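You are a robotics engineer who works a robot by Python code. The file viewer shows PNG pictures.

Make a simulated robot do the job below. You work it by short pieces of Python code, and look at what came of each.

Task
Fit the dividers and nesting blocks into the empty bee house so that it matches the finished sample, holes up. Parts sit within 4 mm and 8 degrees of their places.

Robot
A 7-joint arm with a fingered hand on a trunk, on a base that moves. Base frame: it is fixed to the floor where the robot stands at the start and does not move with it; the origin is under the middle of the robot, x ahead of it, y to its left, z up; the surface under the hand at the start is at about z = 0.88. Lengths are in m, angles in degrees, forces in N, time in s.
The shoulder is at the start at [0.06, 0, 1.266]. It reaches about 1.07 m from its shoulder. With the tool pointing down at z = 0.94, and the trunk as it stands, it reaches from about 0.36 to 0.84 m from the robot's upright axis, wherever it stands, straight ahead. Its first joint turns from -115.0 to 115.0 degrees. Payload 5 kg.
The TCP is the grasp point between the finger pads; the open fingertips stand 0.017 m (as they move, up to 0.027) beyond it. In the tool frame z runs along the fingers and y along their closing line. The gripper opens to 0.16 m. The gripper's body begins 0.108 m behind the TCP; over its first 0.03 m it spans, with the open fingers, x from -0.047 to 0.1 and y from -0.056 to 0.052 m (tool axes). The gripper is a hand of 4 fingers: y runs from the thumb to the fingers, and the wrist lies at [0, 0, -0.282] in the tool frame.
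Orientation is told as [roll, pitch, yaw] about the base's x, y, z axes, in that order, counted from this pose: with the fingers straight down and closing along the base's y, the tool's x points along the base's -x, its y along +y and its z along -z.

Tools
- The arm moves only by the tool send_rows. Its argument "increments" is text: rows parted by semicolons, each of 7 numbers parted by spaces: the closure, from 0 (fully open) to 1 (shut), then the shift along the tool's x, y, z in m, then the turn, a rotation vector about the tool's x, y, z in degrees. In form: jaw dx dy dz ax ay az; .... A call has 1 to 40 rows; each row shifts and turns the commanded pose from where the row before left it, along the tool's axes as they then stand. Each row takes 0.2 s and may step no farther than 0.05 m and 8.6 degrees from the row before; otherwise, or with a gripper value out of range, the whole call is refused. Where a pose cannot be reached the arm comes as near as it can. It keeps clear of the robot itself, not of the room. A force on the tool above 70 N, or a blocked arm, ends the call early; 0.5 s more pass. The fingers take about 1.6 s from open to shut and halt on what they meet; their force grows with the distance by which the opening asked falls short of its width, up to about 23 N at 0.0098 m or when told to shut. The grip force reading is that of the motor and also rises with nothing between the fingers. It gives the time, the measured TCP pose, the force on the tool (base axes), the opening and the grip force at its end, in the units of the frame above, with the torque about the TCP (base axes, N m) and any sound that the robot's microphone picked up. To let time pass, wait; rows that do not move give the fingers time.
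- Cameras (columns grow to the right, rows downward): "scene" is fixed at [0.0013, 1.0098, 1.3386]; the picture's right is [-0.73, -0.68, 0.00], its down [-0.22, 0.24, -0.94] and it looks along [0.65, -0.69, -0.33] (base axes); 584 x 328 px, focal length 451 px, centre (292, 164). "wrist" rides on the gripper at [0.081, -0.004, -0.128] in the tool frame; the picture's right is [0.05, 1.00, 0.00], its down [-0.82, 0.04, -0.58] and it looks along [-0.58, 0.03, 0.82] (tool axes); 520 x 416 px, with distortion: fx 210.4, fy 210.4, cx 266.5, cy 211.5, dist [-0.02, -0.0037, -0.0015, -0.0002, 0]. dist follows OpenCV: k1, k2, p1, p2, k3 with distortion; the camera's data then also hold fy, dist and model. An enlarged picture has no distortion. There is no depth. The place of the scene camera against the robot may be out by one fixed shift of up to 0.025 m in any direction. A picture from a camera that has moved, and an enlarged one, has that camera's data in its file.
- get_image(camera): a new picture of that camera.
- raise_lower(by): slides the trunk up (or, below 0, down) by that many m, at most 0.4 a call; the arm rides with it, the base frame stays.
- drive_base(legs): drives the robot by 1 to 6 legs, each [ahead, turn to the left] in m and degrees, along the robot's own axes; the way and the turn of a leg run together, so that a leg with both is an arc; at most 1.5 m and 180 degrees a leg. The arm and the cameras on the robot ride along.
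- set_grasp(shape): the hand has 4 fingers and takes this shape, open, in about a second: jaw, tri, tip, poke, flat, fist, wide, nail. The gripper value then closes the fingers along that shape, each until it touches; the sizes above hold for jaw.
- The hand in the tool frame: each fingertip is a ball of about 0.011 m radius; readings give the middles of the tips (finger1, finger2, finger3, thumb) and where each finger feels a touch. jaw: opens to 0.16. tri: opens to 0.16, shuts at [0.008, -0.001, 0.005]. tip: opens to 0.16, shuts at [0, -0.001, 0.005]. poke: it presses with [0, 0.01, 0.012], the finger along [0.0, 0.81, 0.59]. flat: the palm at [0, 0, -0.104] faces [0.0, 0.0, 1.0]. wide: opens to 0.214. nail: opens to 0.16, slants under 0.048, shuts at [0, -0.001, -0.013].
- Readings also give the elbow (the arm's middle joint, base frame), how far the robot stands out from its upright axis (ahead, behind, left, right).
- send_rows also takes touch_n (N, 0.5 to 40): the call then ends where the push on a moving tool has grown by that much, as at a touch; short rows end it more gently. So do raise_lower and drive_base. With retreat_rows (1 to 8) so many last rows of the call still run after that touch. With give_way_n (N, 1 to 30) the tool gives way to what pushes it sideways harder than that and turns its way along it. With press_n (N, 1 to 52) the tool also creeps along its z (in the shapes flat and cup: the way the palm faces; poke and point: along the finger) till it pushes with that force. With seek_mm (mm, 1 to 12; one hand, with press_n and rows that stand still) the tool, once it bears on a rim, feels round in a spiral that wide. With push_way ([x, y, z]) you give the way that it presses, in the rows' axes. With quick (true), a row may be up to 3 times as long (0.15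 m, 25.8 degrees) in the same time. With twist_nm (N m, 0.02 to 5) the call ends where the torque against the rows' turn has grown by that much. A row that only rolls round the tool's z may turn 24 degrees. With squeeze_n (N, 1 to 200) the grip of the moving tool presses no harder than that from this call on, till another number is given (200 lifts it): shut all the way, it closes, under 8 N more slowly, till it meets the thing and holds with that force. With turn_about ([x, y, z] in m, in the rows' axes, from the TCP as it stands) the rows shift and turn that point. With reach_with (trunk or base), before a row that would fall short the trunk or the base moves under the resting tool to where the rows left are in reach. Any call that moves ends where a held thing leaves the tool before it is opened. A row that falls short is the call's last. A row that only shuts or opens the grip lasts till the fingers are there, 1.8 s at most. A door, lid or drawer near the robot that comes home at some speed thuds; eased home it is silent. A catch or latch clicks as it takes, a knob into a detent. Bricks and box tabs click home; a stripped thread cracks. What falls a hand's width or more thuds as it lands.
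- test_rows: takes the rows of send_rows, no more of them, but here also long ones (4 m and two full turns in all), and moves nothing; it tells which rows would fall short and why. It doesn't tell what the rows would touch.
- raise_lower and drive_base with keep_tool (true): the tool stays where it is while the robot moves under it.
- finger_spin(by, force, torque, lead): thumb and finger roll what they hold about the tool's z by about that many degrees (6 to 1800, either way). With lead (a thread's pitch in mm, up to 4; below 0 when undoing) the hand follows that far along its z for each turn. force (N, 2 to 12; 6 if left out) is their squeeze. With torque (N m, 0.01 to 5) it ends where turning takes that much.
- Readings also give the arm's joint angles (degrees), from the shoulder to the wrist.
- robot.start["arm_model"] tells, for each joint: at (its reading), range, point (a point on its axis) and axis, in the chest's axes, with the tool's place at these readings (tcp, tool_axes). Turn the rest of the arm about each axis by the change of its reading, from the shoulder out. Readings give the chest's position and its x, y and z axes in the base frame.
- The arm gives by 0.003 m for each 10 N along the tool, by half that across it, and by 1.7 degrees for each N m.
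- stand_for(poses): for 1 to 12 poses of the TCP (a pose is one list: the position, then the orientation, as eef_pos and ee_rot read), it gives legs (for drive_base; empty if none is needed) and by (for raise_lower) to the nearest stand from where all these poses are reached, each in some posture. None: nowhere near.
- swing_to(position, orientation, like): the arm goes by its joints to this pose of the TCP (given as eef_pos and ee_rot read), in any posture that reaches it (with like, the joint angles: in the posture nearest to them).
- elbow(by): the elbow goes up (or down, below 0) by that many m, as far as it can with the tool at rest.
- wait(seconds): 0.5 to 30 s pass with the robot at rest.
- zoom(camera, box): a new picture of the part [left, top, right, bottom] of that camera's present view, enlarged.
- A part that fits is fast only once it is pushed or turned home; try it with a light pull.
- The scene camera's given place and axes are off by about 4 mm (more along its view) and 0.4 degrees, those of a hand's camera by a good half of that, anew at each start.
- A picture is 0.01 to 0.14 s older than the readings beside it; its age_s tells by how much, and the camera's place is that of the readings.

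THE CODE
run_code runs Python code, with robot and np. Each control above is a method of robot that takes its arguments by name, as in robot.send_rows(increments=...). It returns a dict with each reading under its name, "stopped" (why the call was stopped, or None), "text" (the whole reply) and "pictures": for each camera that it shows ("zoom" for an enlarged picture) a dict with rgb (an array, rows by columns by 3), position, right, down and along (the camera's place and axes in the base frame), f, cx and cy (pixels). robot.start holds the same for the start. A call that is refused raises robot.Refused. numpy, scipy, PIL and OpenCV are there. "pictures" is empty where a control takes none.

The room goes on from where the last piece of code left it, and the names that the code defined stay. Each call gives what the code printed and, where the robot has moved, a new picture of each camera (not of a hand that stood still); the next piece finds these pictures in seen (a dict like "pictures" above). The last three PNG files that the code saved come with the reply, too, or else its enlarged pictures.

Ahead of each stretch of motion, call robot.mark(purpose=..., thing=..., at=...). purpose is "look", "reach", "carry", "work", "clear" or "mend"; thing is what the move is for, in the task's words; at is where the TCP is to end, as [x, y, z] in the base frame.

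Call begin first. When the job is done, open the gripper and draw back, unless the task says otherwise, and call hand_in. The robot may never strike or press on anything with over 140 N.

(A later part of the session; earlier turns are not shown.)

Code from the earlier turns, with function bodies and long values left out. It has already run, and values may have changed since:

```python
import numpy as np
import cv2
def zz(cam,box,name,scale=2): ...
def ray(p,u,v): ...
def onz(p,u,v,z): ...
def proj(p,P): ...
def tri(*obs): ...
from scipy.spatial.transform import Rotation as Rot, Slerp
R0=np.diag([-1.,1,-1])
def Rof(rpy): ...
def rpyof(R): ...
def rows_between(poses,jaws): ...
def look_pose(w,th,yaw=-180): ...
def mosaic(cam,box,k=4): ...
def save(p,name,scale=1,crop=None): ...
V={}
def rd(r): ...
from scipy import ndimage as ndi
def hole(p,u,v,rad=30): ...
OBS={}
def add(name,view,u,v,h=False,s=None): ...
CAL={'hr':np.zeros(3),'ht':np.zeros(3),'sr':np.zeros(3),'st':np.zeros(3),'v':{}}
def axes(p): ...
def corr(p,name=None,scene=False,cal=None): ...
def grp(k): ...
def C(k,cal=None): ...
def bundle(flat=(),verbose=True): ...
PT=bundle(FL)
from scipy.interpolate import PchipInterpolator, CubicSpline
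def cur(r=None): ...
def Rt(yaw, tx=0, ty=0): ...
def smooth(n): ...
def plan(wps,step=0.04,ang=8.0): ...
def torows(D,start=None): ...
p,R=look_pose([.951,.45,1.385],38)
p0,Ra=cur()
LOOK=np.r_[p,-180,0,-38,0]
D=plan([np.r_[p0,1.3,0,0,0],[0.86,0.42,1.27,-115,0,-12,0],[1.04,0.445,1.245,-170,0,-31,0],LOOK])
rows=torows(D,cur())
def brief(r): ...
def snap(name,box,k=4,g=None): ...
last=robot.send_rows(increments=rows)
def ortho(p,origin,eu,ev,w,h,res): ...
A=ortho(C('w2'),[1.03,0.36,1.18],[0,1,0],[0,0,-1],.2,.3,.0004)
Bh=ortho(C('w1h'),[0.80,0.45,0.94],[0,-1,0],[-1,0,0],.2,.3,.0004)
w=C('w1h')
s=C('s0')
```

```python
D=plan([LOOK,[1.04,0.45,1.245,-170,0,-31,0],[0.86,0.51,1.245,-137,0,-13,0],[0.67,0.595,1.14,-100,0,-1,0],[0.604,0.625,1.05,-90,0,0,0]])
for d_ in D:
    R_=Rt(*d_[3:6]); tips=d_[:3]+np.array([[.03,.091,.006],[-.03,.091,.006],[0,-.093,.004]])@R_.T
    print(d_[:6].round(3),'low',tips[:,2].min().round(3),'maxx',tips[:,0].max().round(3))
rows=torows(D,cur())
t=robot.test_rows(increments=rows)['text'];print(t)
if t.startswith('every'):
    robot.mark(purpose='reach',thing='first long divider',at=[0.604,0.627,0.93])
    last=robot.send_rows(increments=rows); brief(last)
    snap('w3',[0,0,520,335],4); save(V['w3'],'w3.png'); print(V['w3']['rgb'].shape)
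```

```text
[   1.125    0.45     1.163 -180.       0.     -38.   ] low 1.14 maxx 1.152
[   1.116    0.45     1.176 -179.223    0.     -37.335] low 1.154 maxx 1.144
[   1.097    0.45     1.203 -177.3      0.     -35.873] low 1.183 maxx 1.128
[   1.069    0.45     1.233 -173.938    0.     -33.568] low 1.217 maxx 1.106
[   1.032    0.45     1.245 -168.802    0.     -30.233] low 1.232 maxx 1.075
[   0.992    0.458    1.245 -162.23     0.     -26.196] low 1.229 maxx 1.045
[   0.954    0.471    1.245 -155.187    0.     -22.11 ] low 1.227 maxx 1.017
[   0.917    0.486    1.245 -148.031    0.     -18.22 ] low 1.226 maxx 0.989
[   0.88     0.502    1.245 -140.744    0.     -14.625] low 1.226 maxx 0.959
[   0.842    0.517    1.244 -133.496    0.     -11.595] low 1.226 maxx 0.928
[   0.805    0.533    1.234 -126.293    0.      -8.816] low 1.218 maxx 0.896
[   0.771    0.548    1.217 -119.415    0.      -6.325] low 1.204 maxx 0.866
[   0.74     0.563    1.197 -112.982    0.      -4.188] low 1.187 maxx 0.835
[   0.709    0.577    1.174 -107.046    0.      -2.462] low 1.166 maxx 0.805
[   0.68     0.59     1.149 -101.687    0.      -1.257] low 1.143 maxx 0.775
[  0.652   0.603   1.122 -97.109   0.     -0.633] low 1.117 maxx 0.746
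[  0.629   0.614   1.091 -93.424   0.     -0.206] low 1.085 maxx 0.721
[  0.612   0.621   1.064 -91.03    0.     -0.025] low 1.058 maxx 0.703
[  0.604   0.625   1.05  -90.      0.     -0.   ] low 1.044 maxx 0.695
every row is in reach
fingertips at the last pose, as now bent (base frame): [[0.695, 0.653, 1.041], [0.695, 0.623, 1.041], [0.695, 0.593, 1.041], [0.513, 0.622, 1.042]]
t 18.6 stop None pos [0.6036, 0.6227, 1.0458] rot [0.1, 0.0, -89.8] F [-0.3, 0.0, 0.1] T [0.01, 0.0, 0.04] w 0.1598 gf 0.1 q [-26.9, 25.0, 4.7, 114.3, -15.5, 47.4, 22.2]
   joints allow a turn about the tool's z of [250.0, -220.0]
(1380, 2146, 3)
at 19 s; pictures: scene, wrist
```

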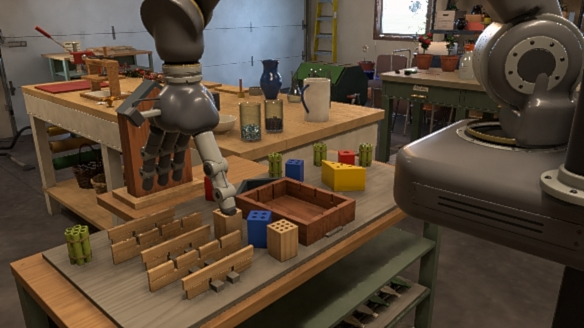

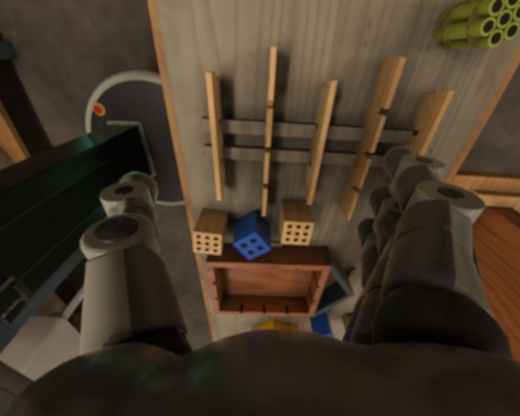

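View /workdir/runs/start0/w3.png

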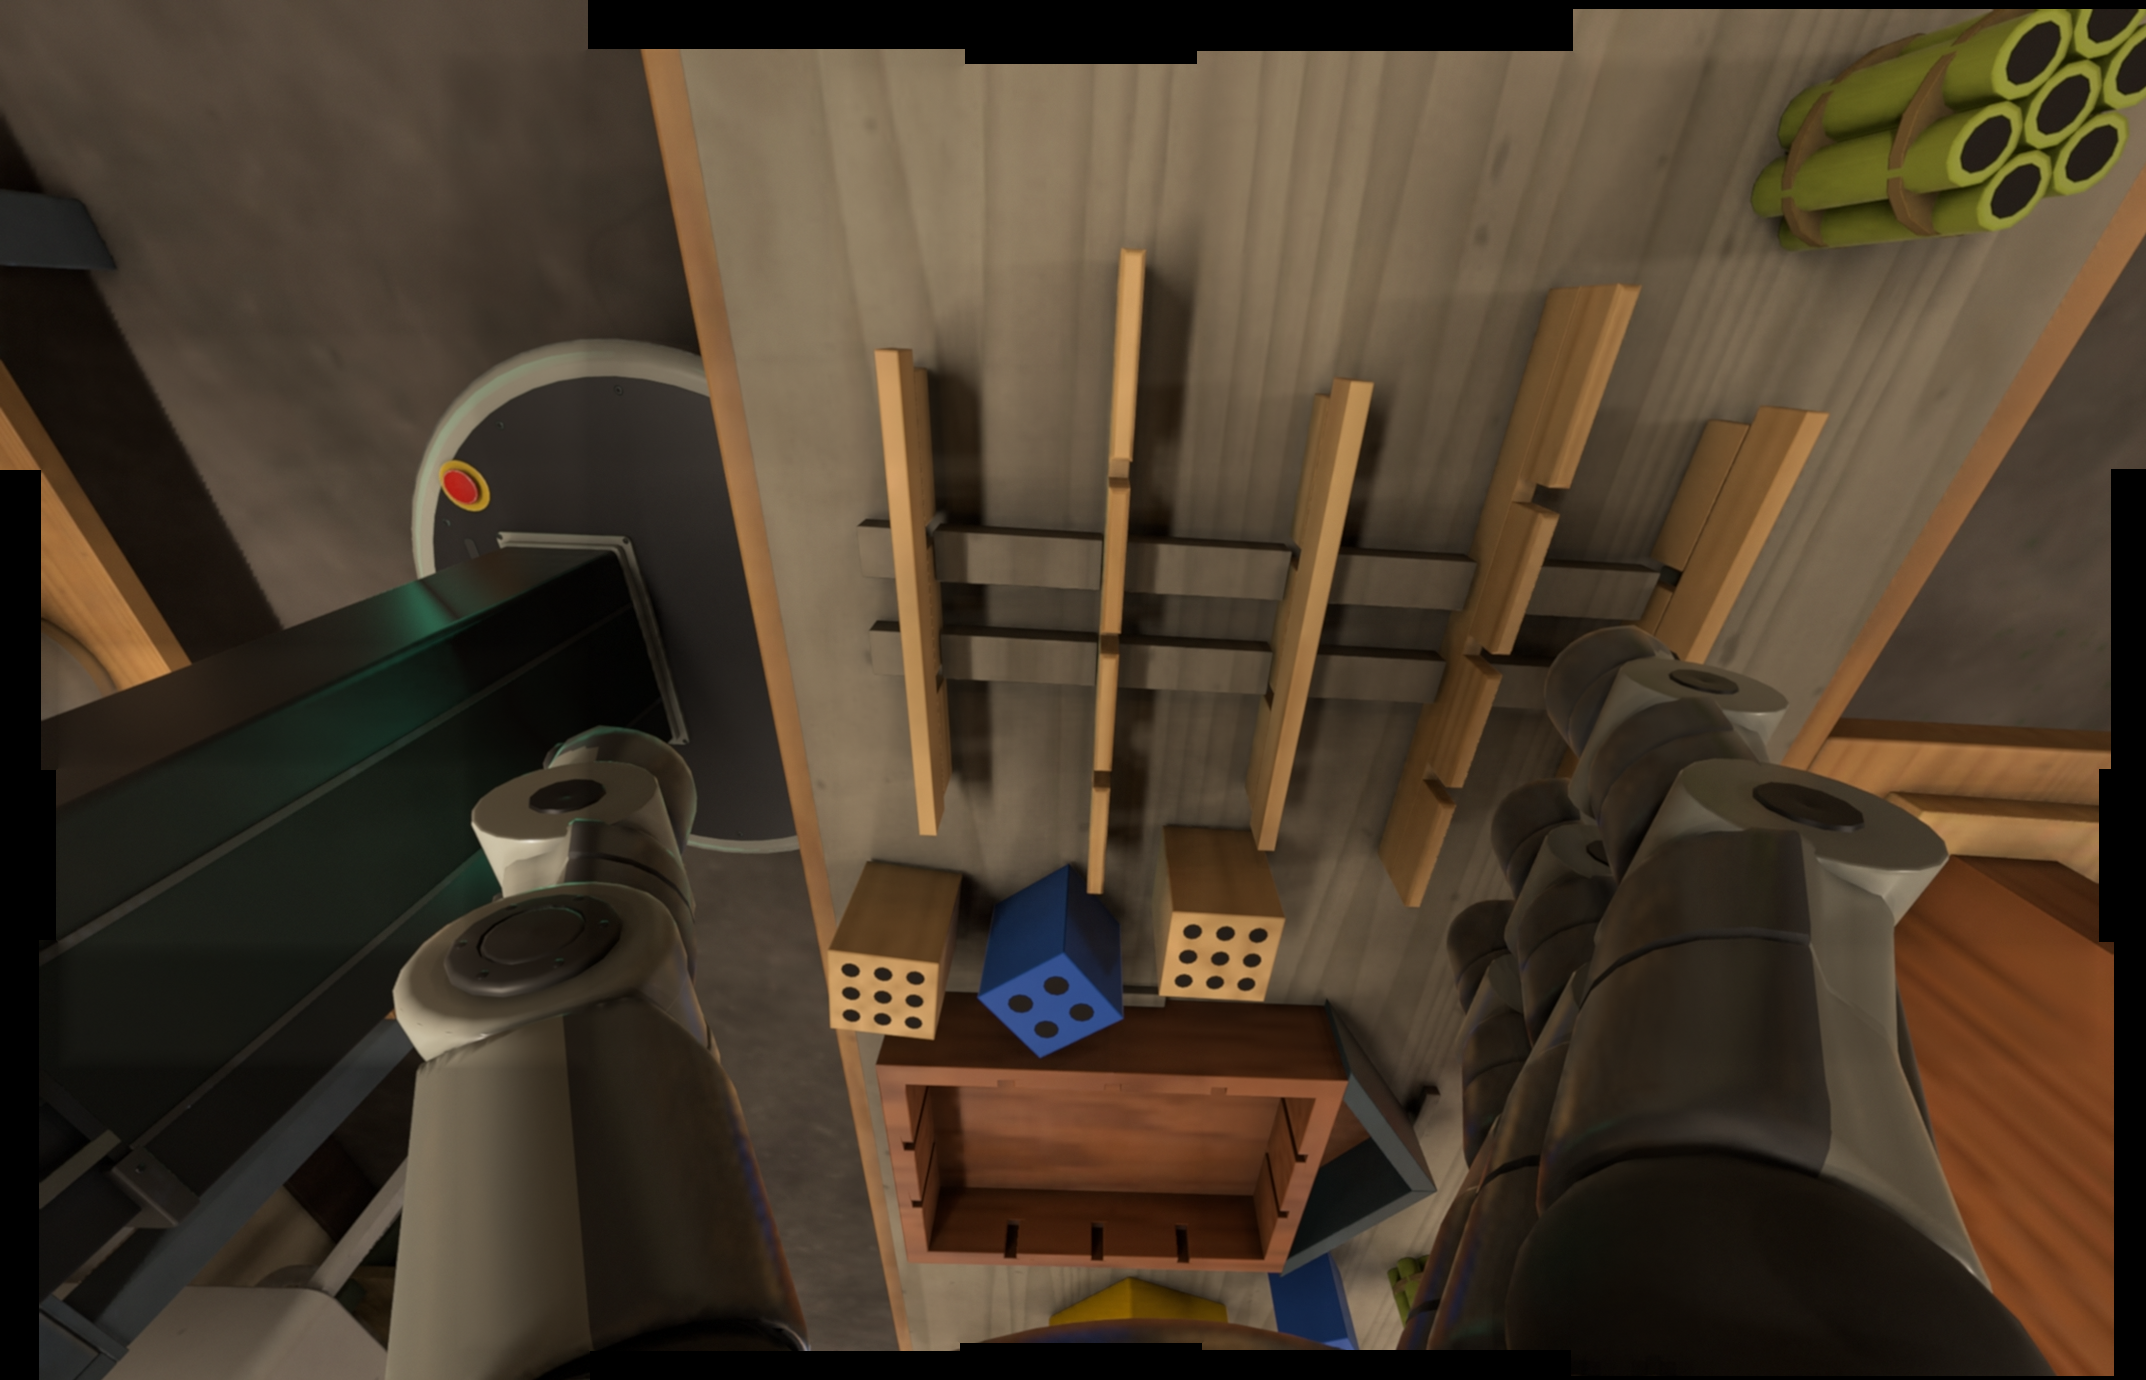

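```python
def autoadd(view,names,tol=8):
    for n in names:
        u,v=proj(C(view),PT[n])[0]
        try:
            uu,vv=hole(V[view],u,v,rad=45)
        except Exception as ex: print('fail',n); continue
        if np.hypot(uu-u,vv-v)<tol: OBS[n][view]=(uu,vv,.4)
        else: print('far',n,u,v,uu,vv)
for n,(u,v) in {'woodC':(882,996),'woodD':(1219,958),'blueB0':(1020,1003),'blueB1':(1046,1029),'blueB2':(1081,1012),'blueB3':(1056,985),'greenD':(2063,102)}.items(): add(n,'w3',u,v,h=True)
for n,(a_,b_) in {'woodC1':((850,970),(959,199)),'woodC2':((913,1022),(835,296)),'woodD1':((1258,935),(890,817)),'woodD2':((1183,981),(838,730))}.items():
    add(n,'w3',*a_,h=True); add(n,'w1h',*b_,h=True)
add('greenD','s0',186,639,h=True)
for n,(u,v) in {'H_nl':(876,1064),'H_fl':(1347,1079),'H_nr':(910,1262),'Hi_nl':(905,1084),'Hi_fl':(1317,1098),'Hi_nr':(927,1250),'Hi_fr':(1264,1259),'H_apex':(1436,1191)}.items(): add(n,'w3',u,v)
for n,o in {'S1a':{'w3':(875,350),'w1h':(1563,396)},'S1b':{'w3':(912,349),'w1h':(1552,420)},'S1c':{'w3':(920,834),'w1h':(1068,348)},'S1d':{'w3':(937,834),'w1h':(1062,375)},'S2b':{'w3':(1374,382),'w1h':(1342,854)},'S2d':{'w3':(1275,851),'w1h':(932,823)}}.items():
    for k,(u,v) in o.items(): add(n,k,u,v)
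FL=[[n for n in OBS if n[:3] in('woo','red','blu','Y0','Y1','Y2','Y3')],[n for n in OBS if n[:2] in('H_','Hi') and n!='H_apex']]
PT=bundle(FL)
for n,X in PT.items(): print(n,X)
snap('w3h',[235,35,310,225],6,g='w3'); save(V['w3h'],'w3h.png')
```

```text
hr [ 0.1454  0.2548 -0.0621] +- [0.059  0.0789 0.0969] ht [0.5639 3.0395 1.6414] +- [0.8598 1.779  2.3141] 
sr [0.2888 0.1248 0.3889] st [ 5.4031  9.2622 -8.0982]
w0 [ 0.0373  0.0413 -0.0785] [-0.0486  0.0002  0.0282]
w1 [ 0.0285 -0.0066  0.0266] [0.0845 0.0726 0.0764]
w3 [-0.027   0.0648  0.0512] [-0.0415 -0.0827 -0.096 ]
w0 rms 0.41 []
w1 rms 0.28 []
s0 rms 0.92 [('H_nl', [-2.2, 2.0]), ('H_fr', [-3.7, -1.5]), ('Hi_fl', [-2.3, 1.0])]
w1h rms 0.59 [('S1b', [-0.7, 3.0])]
w3 rms 1.75 [('S1b', [-11.8, -0.2])]
woodB [0.5367 0.0083 0.9545]
redA [0.7104 0.042  0.9546]
redB [0.8372 0.4001 0.9546]
Y0 [0.6331 0.1319 0.9546]
Y1 [0.6566 0.1364 0.9546]
Y2 [0.6801 0.1408 0.9546]
Y3 [0.6531 0.155  0.9546]
blueA0 [0.7593 0.1864 0.9546]
blueA1 [0.7516 0.2015 0.9546]
blueA2 [0.7667 0.2092 0.9546]
blueA3 [0.7744 0.1941 0.9546]
woodC [0.5294 0.4852 0.9546]
woodD [0.6556 0.5116 0.9546]
blueB0 [0.582  0.4846 0.9545]
blueB1 [0.5921 0.4711 0.9546]
blueB2 [0.6057 0.4812 0.9546]
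blueB3 [0.5955 0.4948 0.9545]
greenA [ 0.7111 -0.0544  0.9547]
greenB [0.8104 0.035  0.9548]
greenC [0.8436 0.1891 0.9547]
H_nr [0.5179 0.2691 0.9403]
H_nl [0.5173 0.4301 0.9404]
H_fl [0.7262 0.4316 0.9404]
H_fr [0.7264 0.2692 0.9403]
Hi_nr [0.5296 0.281  0.9403]
Hi_nl [0.5293 0.4182 0.9404]
Hi_fl [0.7145 0.4188 0.9405]
Hi_fr [0.7147 0.2817 0.9403]
H_apex [0.7912 0.3508 0.9408]
board_nr [ 0.494  -0.0879  0.8922]
board_fr [ 0.8801 -0.0875  0.8942]
S_apex [0.9662 0.4573 1.1732]
S_bl [0.9701 0.538  0.8994]
S_br [0.9662 0.3775 0.9001]
greenD [0.7943 0.7489 0.9549]
woodC1 [0.5189 0.4984 0.9546]
woodC2 [0.5399 0.472  0.9546]
woodD1 [0.6679 0.5233 0.9546]
woodD2 [0.6434 0.4999 0.9546]
S1a [0.5437 0.6918 0.9326]
S1b [0.5501 0.6925 0.9322]
S1c [0.5441 0.5457 0.9325]
S1d [0.5502 0.5462 0.9327]
S2b [0.6731 0.6925 0.9323]
S2d [0.6736 0.546  0.9332]
at 19 s; pictures: w3h.png
```

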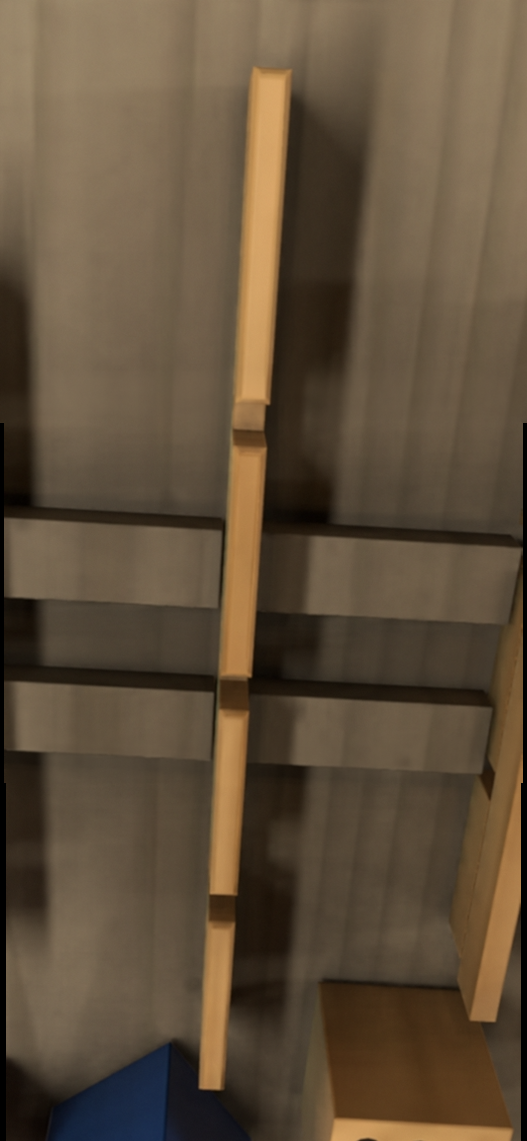

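```python
del OBS['S1b']
PT=bundle(FL)
def edge_pts(p,A,B,n=20,rng=6,pol=0,chan=None,wid=3,sig=1.0):
    """search the strongest edge near segment A-B; normal = right-hand side of A->B in the picture. returns 3D model pts, pixel hits, normals, strength"""
    im=p['rgb'].astype(np.float32); g=im.mean(2) if chan is None else im@np.array(chan,np.float32)
    A=np.array(A,float);B=np.array(B,float); P=A+np.linspace(0,1,n)[:,None]*(B-A)
    q=proj(p,P); t=proj(p,B)[0]-proj(p,A)[0]; t/=np.linalg.norm(t); nr=np.array([-t[1],t[0]])
    s=np.arange(-rng-3,rng+3.01,.25); out=[]
    for Pi,qi in zip(P,q):
        pts=qi+s[None,:,None]*nr+np.arange(-wid,wid+1)[:,None,None]*t
        if pts[...,0].min()<0 or pts[...,1].min()<0 or pts[...,0].max()>g.shape[1]-1 or pts[...,1].max()>g.shape[0]-1: continue
        pr=ndi.map_coordinates(g,[pts[...,1],pts[...,0]],order=1).mean(0)
        dg=ndi.gaussian_filter1d(pr,sig*4,order=1)*4
        dg=np.abs(dg) if pol==0 else dg*pol
        dg[:12]=-1e9;dg[-12:]=-1e9
        i=int(np.argmax(dg))
        if i<=12 or i>=len(s)-13: continue
        de=(dg[i-1]-dg[i+1])/(2*(dg[i-1]-2*dg[i]+dg[i+1])+1e-9)
        out.append((Pi,qi+(s[i]+de*.25)*nr,nr,dg[i]))
    return out
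def edge_z(p,A,B,**k):
    e=edge_pts(p,A,B,**k)
    return np.array([onz(p,*q,P[2]) for P,q,n,s in e]),np.array([s for P,q,n,s in e])
w=C('w3h'); zt=0.9325
for u,v in[(271,69),(211,1089),(252,403),(250,444),(236,676),(233,709),(224,894),(221,921)]: print(onz(w,u,v,zt))
for sx in(-1,1):
    for y0,y1 in[(.672,.712),(.625,.66),(.578,.612),(.527,.565)]:
        X,s_=edge_z(w,[.6083+sx*.003,y0,zt-.001],[.6083+sx*.003,y1,zt-.001],rng=7,n=10); print(sx,np.median(X,0),X[:,0].std().round(5),s_.mean().round(1))
w=C('w3')
print([onz(w,u,v,zt) for u,v in[(1629,286),(1414,906),(1819,412)]])
V['s3']=mosaic('scene',[110,100,260,230],6); save(V['s3'],'s3.png')
pp,RR=cur()
tips=pp+np.array(last['fingertips'])@RR.T; print(tips); print(proj(C('s3'),tips))
im=V['s3']['rgb'].copy(); cs=C('s3')
for T_ in tips:
    q=proj(cs,T_)[0]; rr=.011*cs['f']/((T_-cs['position'])@cs['along']); cv2.circle(im,(int(q[0]*16),int(q[1]*16)),int(rr*16),(0,255,0),1,cv2.LINE_AA,4)
save(im,'s3.png',1.4)
```

```text
hr [ 0.1467  0.26   -0.0559] +- [0.0593 0.0789 0.0965] ht [0.5086 2.98   1.6073] +- [0.8598 1.7727 2.3054] 
sr [0.2924 0.117  0.3857] st [ 5.2035  9.1745 -8.195 ]
w0 [ 0.0349  0.0414 -0.0618] [-0.0397  0.0271  0.0064]
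w1 [0.0365 0.0046 0.0435] [0.0761 0.0438 0.1552]
w3 [-0.0391  0.0727  0.0216] [-0.0419 -0.0808 -0.1527]
w0 rms 0.4 []
w1 rms 0.28 []
s0 rms 0.91 [('H_nl', [-2.1, 2.0]), ('H_fr', [-3.7, -1.5])]
w1h rms 0.42 []
w3 rms 0.53 []
[0.6078 0.7159 0.9325]
[0.6086 0.5227 0.9325]
[0.6081 0.6705 0.9325]
[0.6082 0.664  0.9325]
[0.6083 0.6229 0.9325]
[0.6081 0.6163 0.9325]
[0.6087 0.5753 0.9325]
[0.6084 0.5687 0.9325]
-1 [0.6047 0.692  0.9315] 0.00048 8.7
-1 [0.6047 0.6425 0.9315] 3e-05 14.8
-1 [0.605  0.595  0.9315] 0.00019 12.9
-1 [0.6053 0.546  0.9315] 0.00011 14.6
1 [0.6111 0.692  0.9315] 4e-05 19.9
1 [0.6112 0.6425 0.9315] 4e-05 22.0
1 [0.6114 0.595  0.9315] 6e-05 17.9
1 [0.6115 0.546  0.9315] 0.00035 17.2
[array([0.7309, 0.7161, 0.9325]), array([0.7325, 0.5232, 0.9325]), array([0.7937, 0.6927, 0.9325])]
[[0.6935 0.6533 1.0397]
 [0.6937 0.6224 1.0395]
 [0.6939 0.593  1.0393]
 [0.5116 0.6232 1.0417]]
[[226.8202 514.1435]
 [319.2885 486.3578]
 [402.811  461.2841]
 [705.1569 649.9598]]
at 19 s; pictures: s3.png
```

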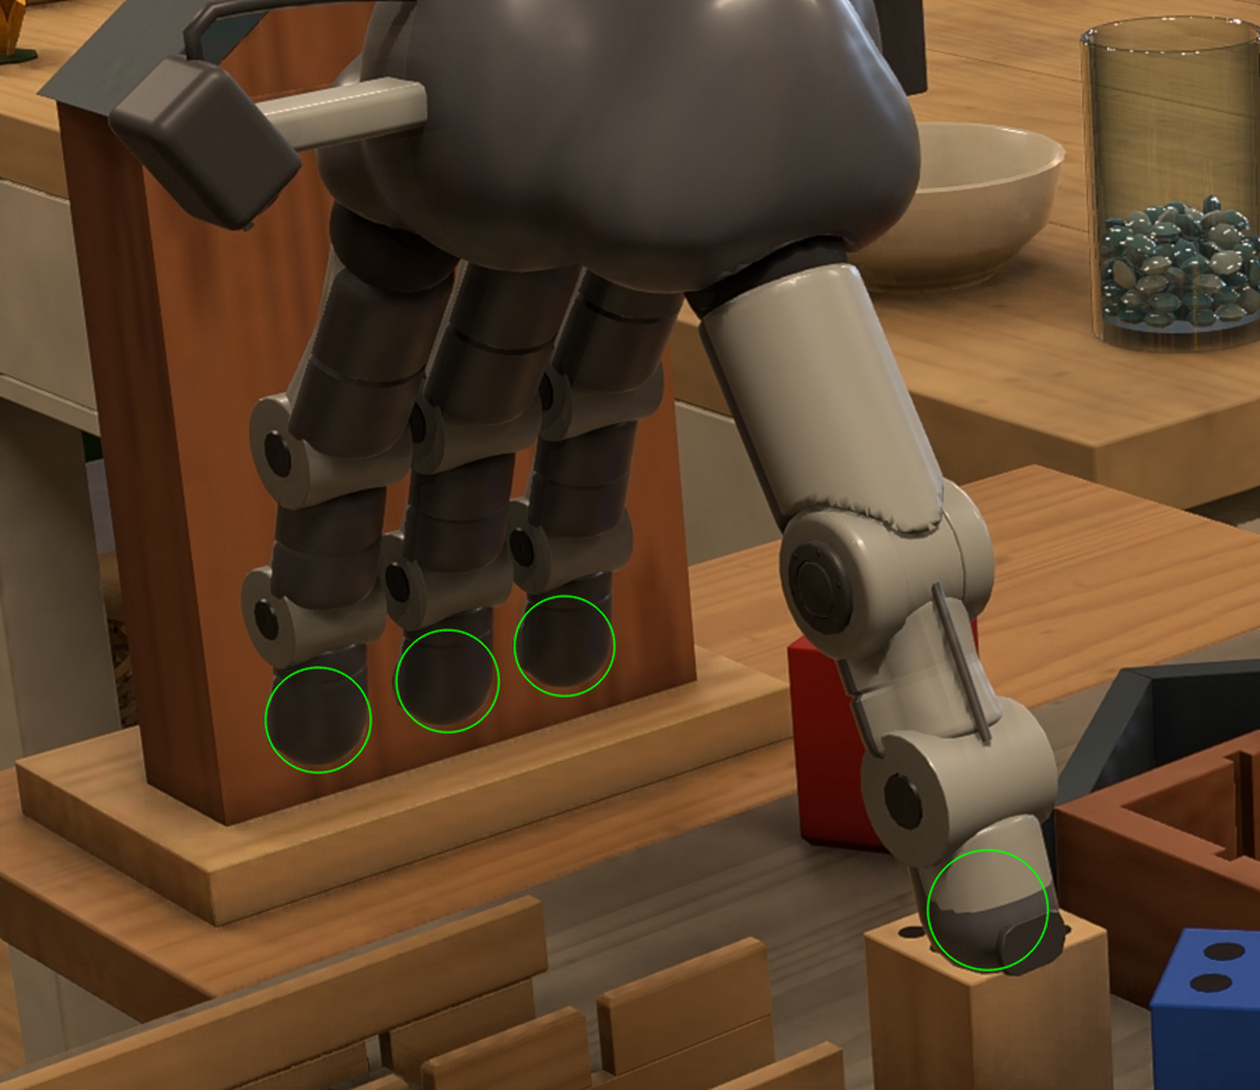

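```python
def state(r=None):
    r=r or last
    p,R=cur(r); e=Rot.from_matrix(R@R0.T).as_euler('zxy',degrees=True)  # extrinsic z, x, y == Rt
    yaw=e[0] if e[0]<70 else e[0]-360
    return np.r_[p,yaw,e[1],e[2]]
JAW=0.0
def line(goal,n,j0,j1,jn=None):
    s0=np.r_[state(),j0]; g=np.r_[goal,j1]; s=smooth(n)
    D=s0+s[:,None]*(g-s0)
    D[:,6]=j0+(j1-j0)*np.clip(np.arange(n+1)/(jn or n),0,1)
    return D
def send(D,**k):
    global last,JAW
    rows=D if isinstance(D,str) else torows(D)
    last=robot.send_rows(increments=rows,**k); JAW=float(rows.split(';')[-1].split()[0]); brief(last); return last
print(state())
send(line([0.6082,0.6279,0.965,-89.8,0,0],7,0,0.79,6))
print(last['fingertips'])
```

```text
[  0.6036   0.6227   1.0458 -89.8      0.0003  -0.1   ]
t 20.5 stop None pos [0.6095, 0.627, 0.9664] rot [0.1, 0.1, -89.8] F [-0.3, -0.4, 0.8] T [0.0, 0.03, -0.02] w 0.0672 gf 0.0 q [-27.8, 34.8, 3.9, 113.8, -13.7, 36.6, 26.4]
   joints allow a turn about the tool's z of [240.0, -230.0]
[[0.0298, 0.0366, 0.0057], [0.0002, 0.0363, 0.006], [-0.0294, 0.0366, 0.0059], [0.0004, -0.0532, 0.0047]]
at 21 s; pictures: scene, wrist
```

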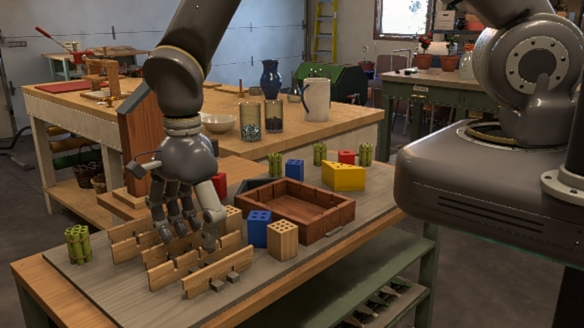

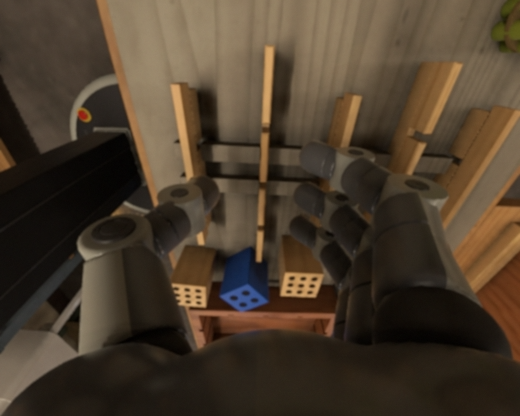

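```python
g=robot.get_image(camera='wrist'); print(g['text']); print({k:v for k,v in g['pictures']['wrist'].items() if k!='rgb'})
print({k:v for k,v in seen['wrist'].items() if k!='rgb'})
save(g['pictures']['wrist'],'g.png',2)
```

```text
taken
{'position': array([0.6037, 0.7087, 1.0932]), 'right': array([0.9985, 0.0553, 0.0024]), 'down': array([ 0.0438, -0.816 ,  0.5764]), 'along': array([ 0.0339, -0.5755, -0.8171]), 'f': 210.4, 'cx': 266.5, 'cy': 211.5, 'fy': 210.4, 'dist': array([-0.02  , -0.0037, -0.0015, -0.0002,  0.    ]), 'model': 'radial', 'age_s': 0.093}
{'position': array([0.6037, 0.7087, 1.0932]), 'right': array([0.9985, 0.0553, 0.0024]), 'down': array([ 0.0438, -0.816 ,  0.5764]), 'along': array([ 0.0339, -0.5755, -0.8171]), 'f': 210.4, 'cx': 266.5, 'cy': 211.5, 'fy': 210.4, 'dist': array([-0.02  , -0.0037, -0.0015, -0.0002,  0.    ]), 'model': 'radial', 'age_s': 0.094}
at 21 s; pictures: g.png
```

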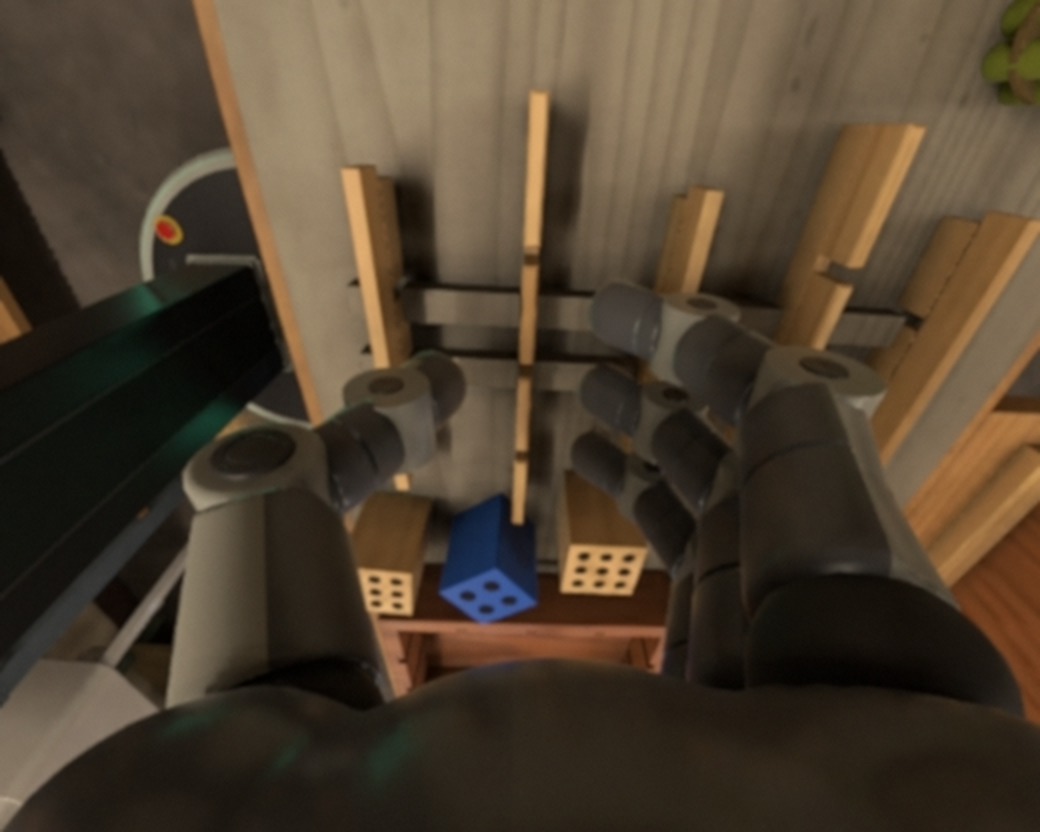

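```python
gp=g['pictures']['wrist']
pairs=[(V[k]['read'],V[k]) for k in('w0','w1','w2','w3')]+[(last,gp)]
for r_,p_ in pairs:
    p,R=cur(r_); A=R.T@axes(p_)
    print(R.T@(p_['position']-p)*1e3, Rot.from_matrix(A).as_euler('zxy',degrees=True))
print(gp['position']-V['w3']['position'], Rot.from_matrix(axes(gp)@axes(V['w3']).T).as_rotvec(degrees=True))
print(repr(gp['position']),repr(gp['right']*1e3))
print(robot.test_rows(increments='0.79 0 0 0 0 0 0')['text'])
```

```text
[  80.307    -3.9598 -127.5   ] [ 87.5986  -1.6249 -35.2773]
[  82.2309   -4.6128 -127.7082] [ 87.5605  -1.5469 -35.221 ]
[  79.397    -4.2209 -127.4565] [ 87.4814  -1.7493 -35.1276]
[  81.8121   -3.0895 -128.9056] [ 87.6656  -1.8013 -35.1686]
[  81.9409   -5.2937 -126.6666] [ 87.594   -1.7439 -35.2581]
[ 0.0037  0.0042 -0.0815] [0.0079 0.0881 0.0253]
array([0.6037, 0.7087, 1.0932]) array([998.5,  55.3,   2.4])
every row is in reach
fingertips at the last pose, as now bent (base frame): [[0.637, 0.658, 0.96], [0.637, 0.628, 0.96], [0.638, 0.598, 0.96], [0.574, 0.628, 0.962]]
at 21 s; pictures: scene, wrist
```

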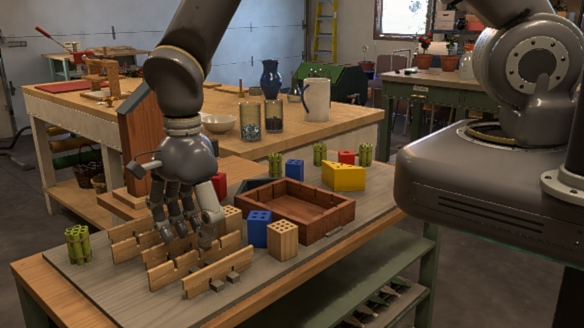

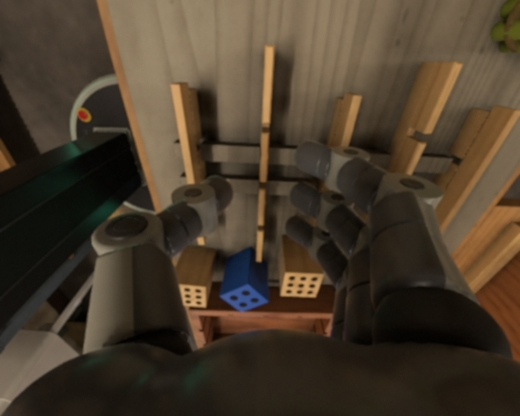

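```python
snap('w4',[165,35,340,320],6); save(V['w4'],'w4.png')
autoadd('w4',['woodC','woodD','blueB0','blueB1','blueB2','blueB3','woodC1','woodC2','woodD1','woodD2'],tol=12)
PT=bundle(FL)
print(C('w4')['position']-C('w3')['position'])
TC=np.mean([cur(r_)[1].T@(p_['position']-cur(r_)[0]) for r_,p_ in pairs],0)
RC=Rot.from_matrix([cur(r_)[1].T@axes(p_) for r_,p_ in pairs]).mean().as_matrix()
print(TC)
def tool_of(c):  # tool pose from a corrected camera
    A=np.c_[c['right'],c['down'],c['along']]@Rot.from_rotvec(CAL['hr']).as_matrix().T
    o=c['position']-A@CAL['ht']; R=A@RC.T
    return o-R@TC,R
def st_of(p,R):
    e=Rot.from_matrix(R@R0.T).as_euler('zxy',degrees=True); return np.r_[p,e[0] if e[0]<70 else e[0]-360,e[1],e[2]]
print(st_of(*tool_of(C('w4'))),st_of(*tool_of(C('w3'))))
w=C('w4')
for sx in(-1,1):
    for y0,y1 in[(.672,.712),(.625,.66),(.578,.612),(.527,.565)]:
        X,s_=edge_z(w,[.6083+sx*.003,y0,zt-.001],[.6083+sx*.003,y1,zt-.001],rng=9,n=10); print(sx,np.median(X,0),X[:,0].std().round(5),s_.mean().round(1))
```

```text
hr [ 0.133   0.2791 -0.049 ] +- [0.058  0.0781 0.0953] ht [0.4879 2.4899 1.3151] +- [0.8213 1.688  2.2287] 
sr [0.2997 0.1009 0.3857] st [ 3.9541  9.7493 -8.4509]
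w0 [ 0.0151  0.0486 -0.0523] [-0.0627 -0.057  -0.1113]
w1 [0.0368 0.0186 0.0566] [0.0913 0.1177 0.1594]
w3 [-0.0228  0.1227  0.0219] [-0.4707 -0.1562 -0.3029]
w4 [-0.0365 -0.0452 -0.0177] [0.4276 0.0844 0.2606]
w0 rms 0.4 []
w1 rms 0.27 []
s0 rms 0.89 [('H_nl', [-2.0, 1.9]), ('H_fr', [-3.6, -1.5])]
w1h rms 0.44 []
w3 rms 0.53 []
w4 rms 0.78 [('woodC1', [3.4, -0.3])]
[ 0.0046  0.0044 -0.0809]
[ 0.0811 -0.0042 -0.1276]
[  0.6091   0.6277   0.9658 -89.8      0.0168  -0.1945] [  0.6043   0.6233   1.0467 -89.7857   0.0226  -0.1147]
-1 [0.6045 0.692  0.9315] 4e-05 14.2
-1 [0.6046 0.6425 0.9315] 3e-05 21.5
-1 [0.6048 0.595  0.9315] 4e-05 11.9
-1 [0.6049 0.546  0.9315] 2e-05 23.3
1 [0.6104 0.6898 0.9315] 5e-05 16.2
1 [0.6106 0.6425 0.9315] 5e-05 12.8
1 [0.6107 0.595  0.9315] 5e-05 13.2
1 [0.6109 0.546  0.9315] 0.0003 15.8
at 21 s; pictures: w4.png
```

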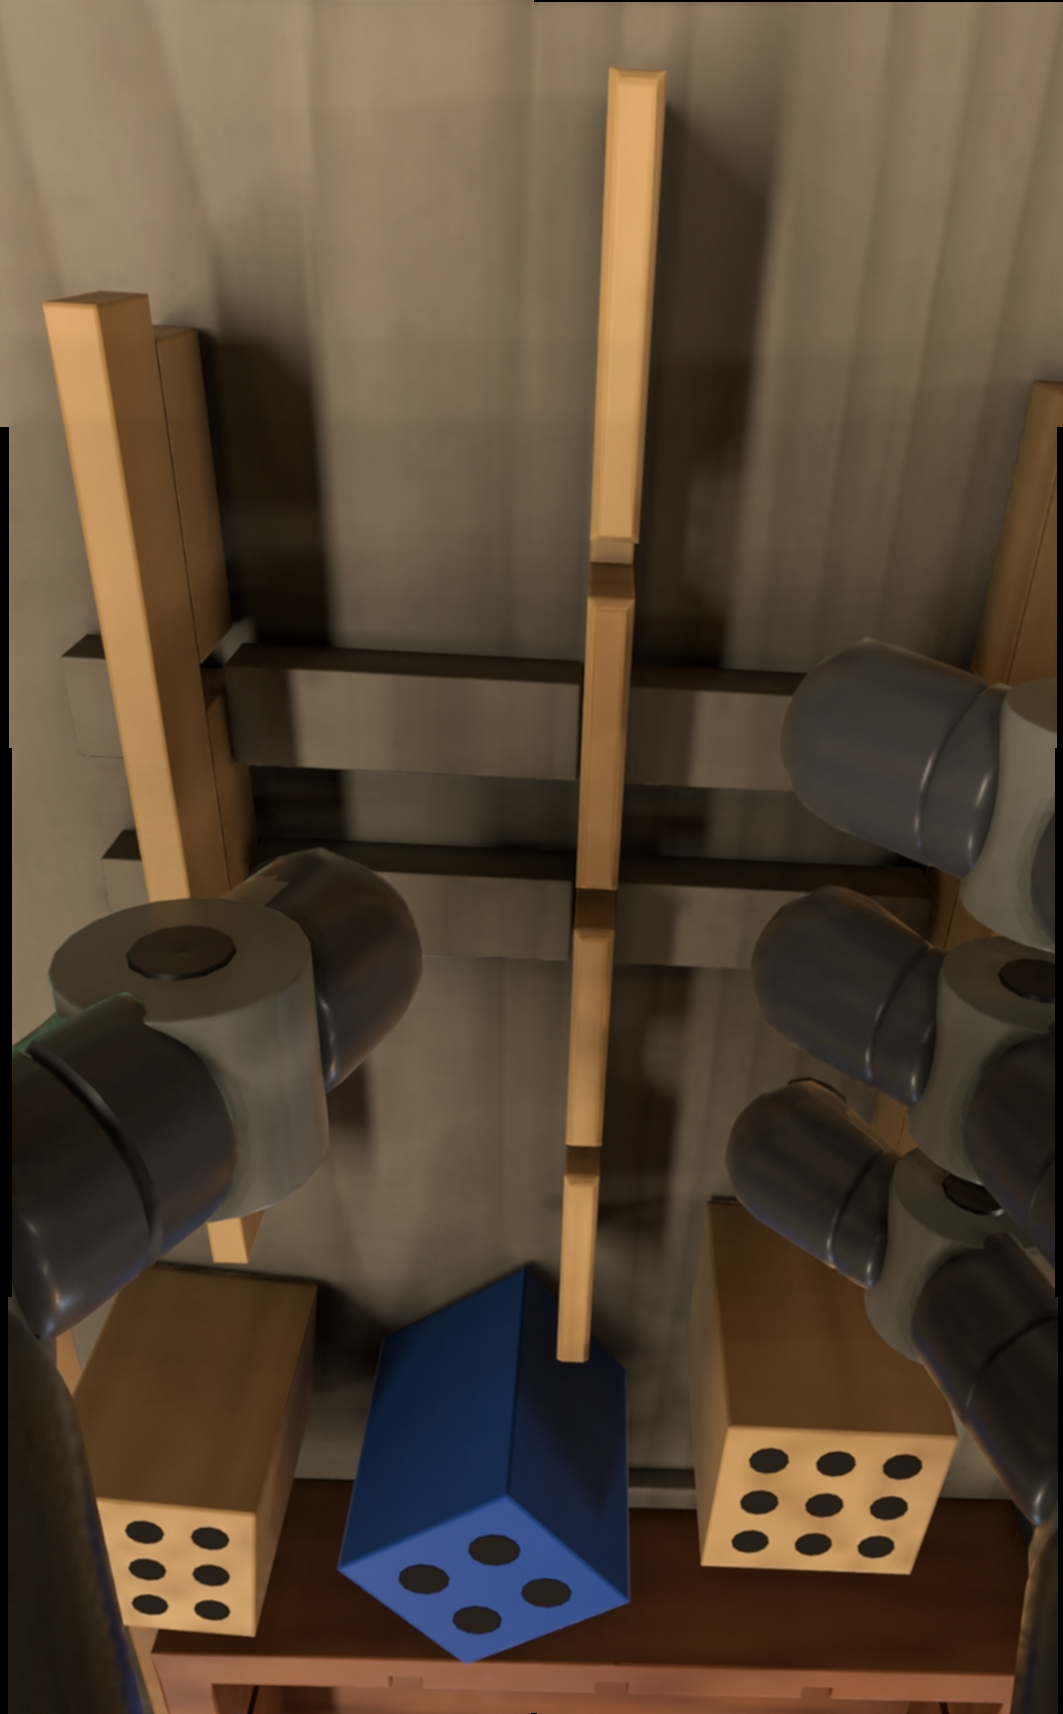

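```python
EST=np.array([0.6088,0.6277,0.9658,-89.8,0,-0.1])
def line(goal,n,j1=None,jn=None):
    j1=JAW if j1 is None else j1
    s0=np.r_[EST,JAW]; g=np.r_[goal,j1]; s=smooth(n)
    D=s0+s[:,None]*(g-s0)
    D[:,6]=JAW+(j1-JAW)*np.clip(np.arange(n+1)/(jn or n),0,1)
    return D
def then(D,jaw,n=1):
    return np.vstack([D]+[np.r_[D[-1,:6],jaw]]*n)
def send(D,**k):
    global last,JAW,EST
    rows=torows(D)
    last=robot.send_rows(increments=rows,**k); JAW=float(D[-1,6]); brief(last)
    if last['stopped']: EST=state()
    else: EST=D[-1,:6].copy()
    print('  read-EST (mm,deg)',np.r_[(state()-EST)[:3]*1e3,(state()-EST)[3:]].round(2))
    return last
D=then(line([0.6080,0.6279,0.9285,-89.8,0,-0.1],4),1.0)
send(then(D,1.0,2),squeeze_n=15)
print(last['text'])
```

```text
t 24.4 stop None pos [0.6104, 0.6285, 0.9287] rot [0.1, 0.1, -89.8] F [0.3, 0.0, -0.5] T [0.02, 0.02, 0.04] w 0.0033 gf 14.9 q [-28.2, 39.3, 3.4, 113.3, -12.8, 31.7, 28.1]
   mean force [0.29, 0.17, 0.81]
   touch [[0.03, 0.0045, 0.0053], [0.0005, 0.0052, 0.0055], [-0.0293, 0.0045, 0.0051], [0.0, -0.0008, 0.0047]]
   joints allow a turn about the tool's z of [220.0, -240.0]
  read-EST (mm,deg) [ 2.4  0.6  0.2 -0.   0.1  0. ]
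time: 24.4
eef_pos: [0.6104, 0.6285, 0.9287]
ee_rot: [0.1, 0.1, -89.8]
ft_force: [0.3, 0.0, -0.5]
mean force: [0.29, 0.17, 0.81]
wrist_torque: [0.02, 0.02, 0.04]
gripper_width: 0.0033
finger_force: 14.9
shape: jaw
fingertips: [[0.0301, 0.0136, 0.0067], [0.0001, 0.0131, 0.0058], [-0.0303, 0.0132, 0.0062], [-0.0001, -0.0109, 0.0036]]
touch: [[0.03, 0.0045, 0.0053], [0.0005, 0.0052, 0.0055], [-0.0293, 0.0045, 0.0051], [0.0, -0.0008, 0.0047]]
joint angles: [-28.2, 39.3, 3.4, 113.3, -12.8, 31.7, 28.1]
elbow: [0.4334, 0.5026, 1.5384]
joints allow a turn about the tool's z of: [220.0, -240.0]
trunk travel left (down, up): [-0.875, 0.115]
robot x, y, heading: [0.1338, 0.36, 1.4]
stands out: [0.548, 0.302, 0.361, 0.345]
chest position: [0.1332, 0.3624, 1.2654]
chest axes: [[0.9997, 0.0226, 0.0], [-0.0226, 0.9997, -0.0002], [0.0, 0.0002, 1.0]]
at 24 s; pictures: scene, wrist
```

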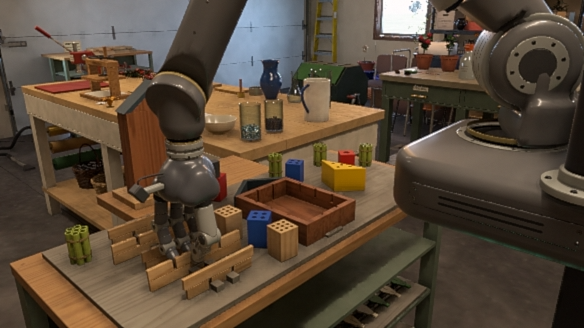

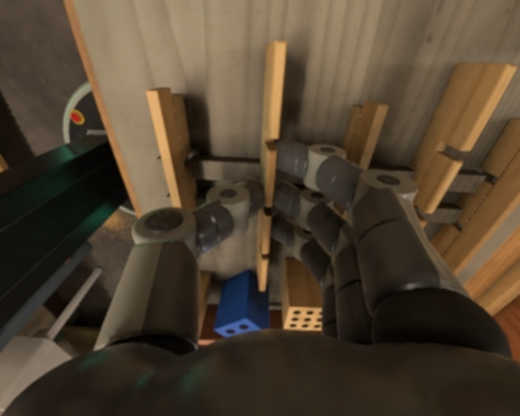

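```python
snap('w5',[215,25,335,310],6); save(V['w5'],'w5.png')
V['s5']=mosaic('scene',[125,205,225,295],6); save(V['s5'],'s5.png',2)
print(st_of(*tool_of(C('w5'))))
```

```text
[  0.6086   0.628    0.9279 -89.7906  -0.0285  -0.0952]
at 24 s; pictures: w5.png, s5.png
```

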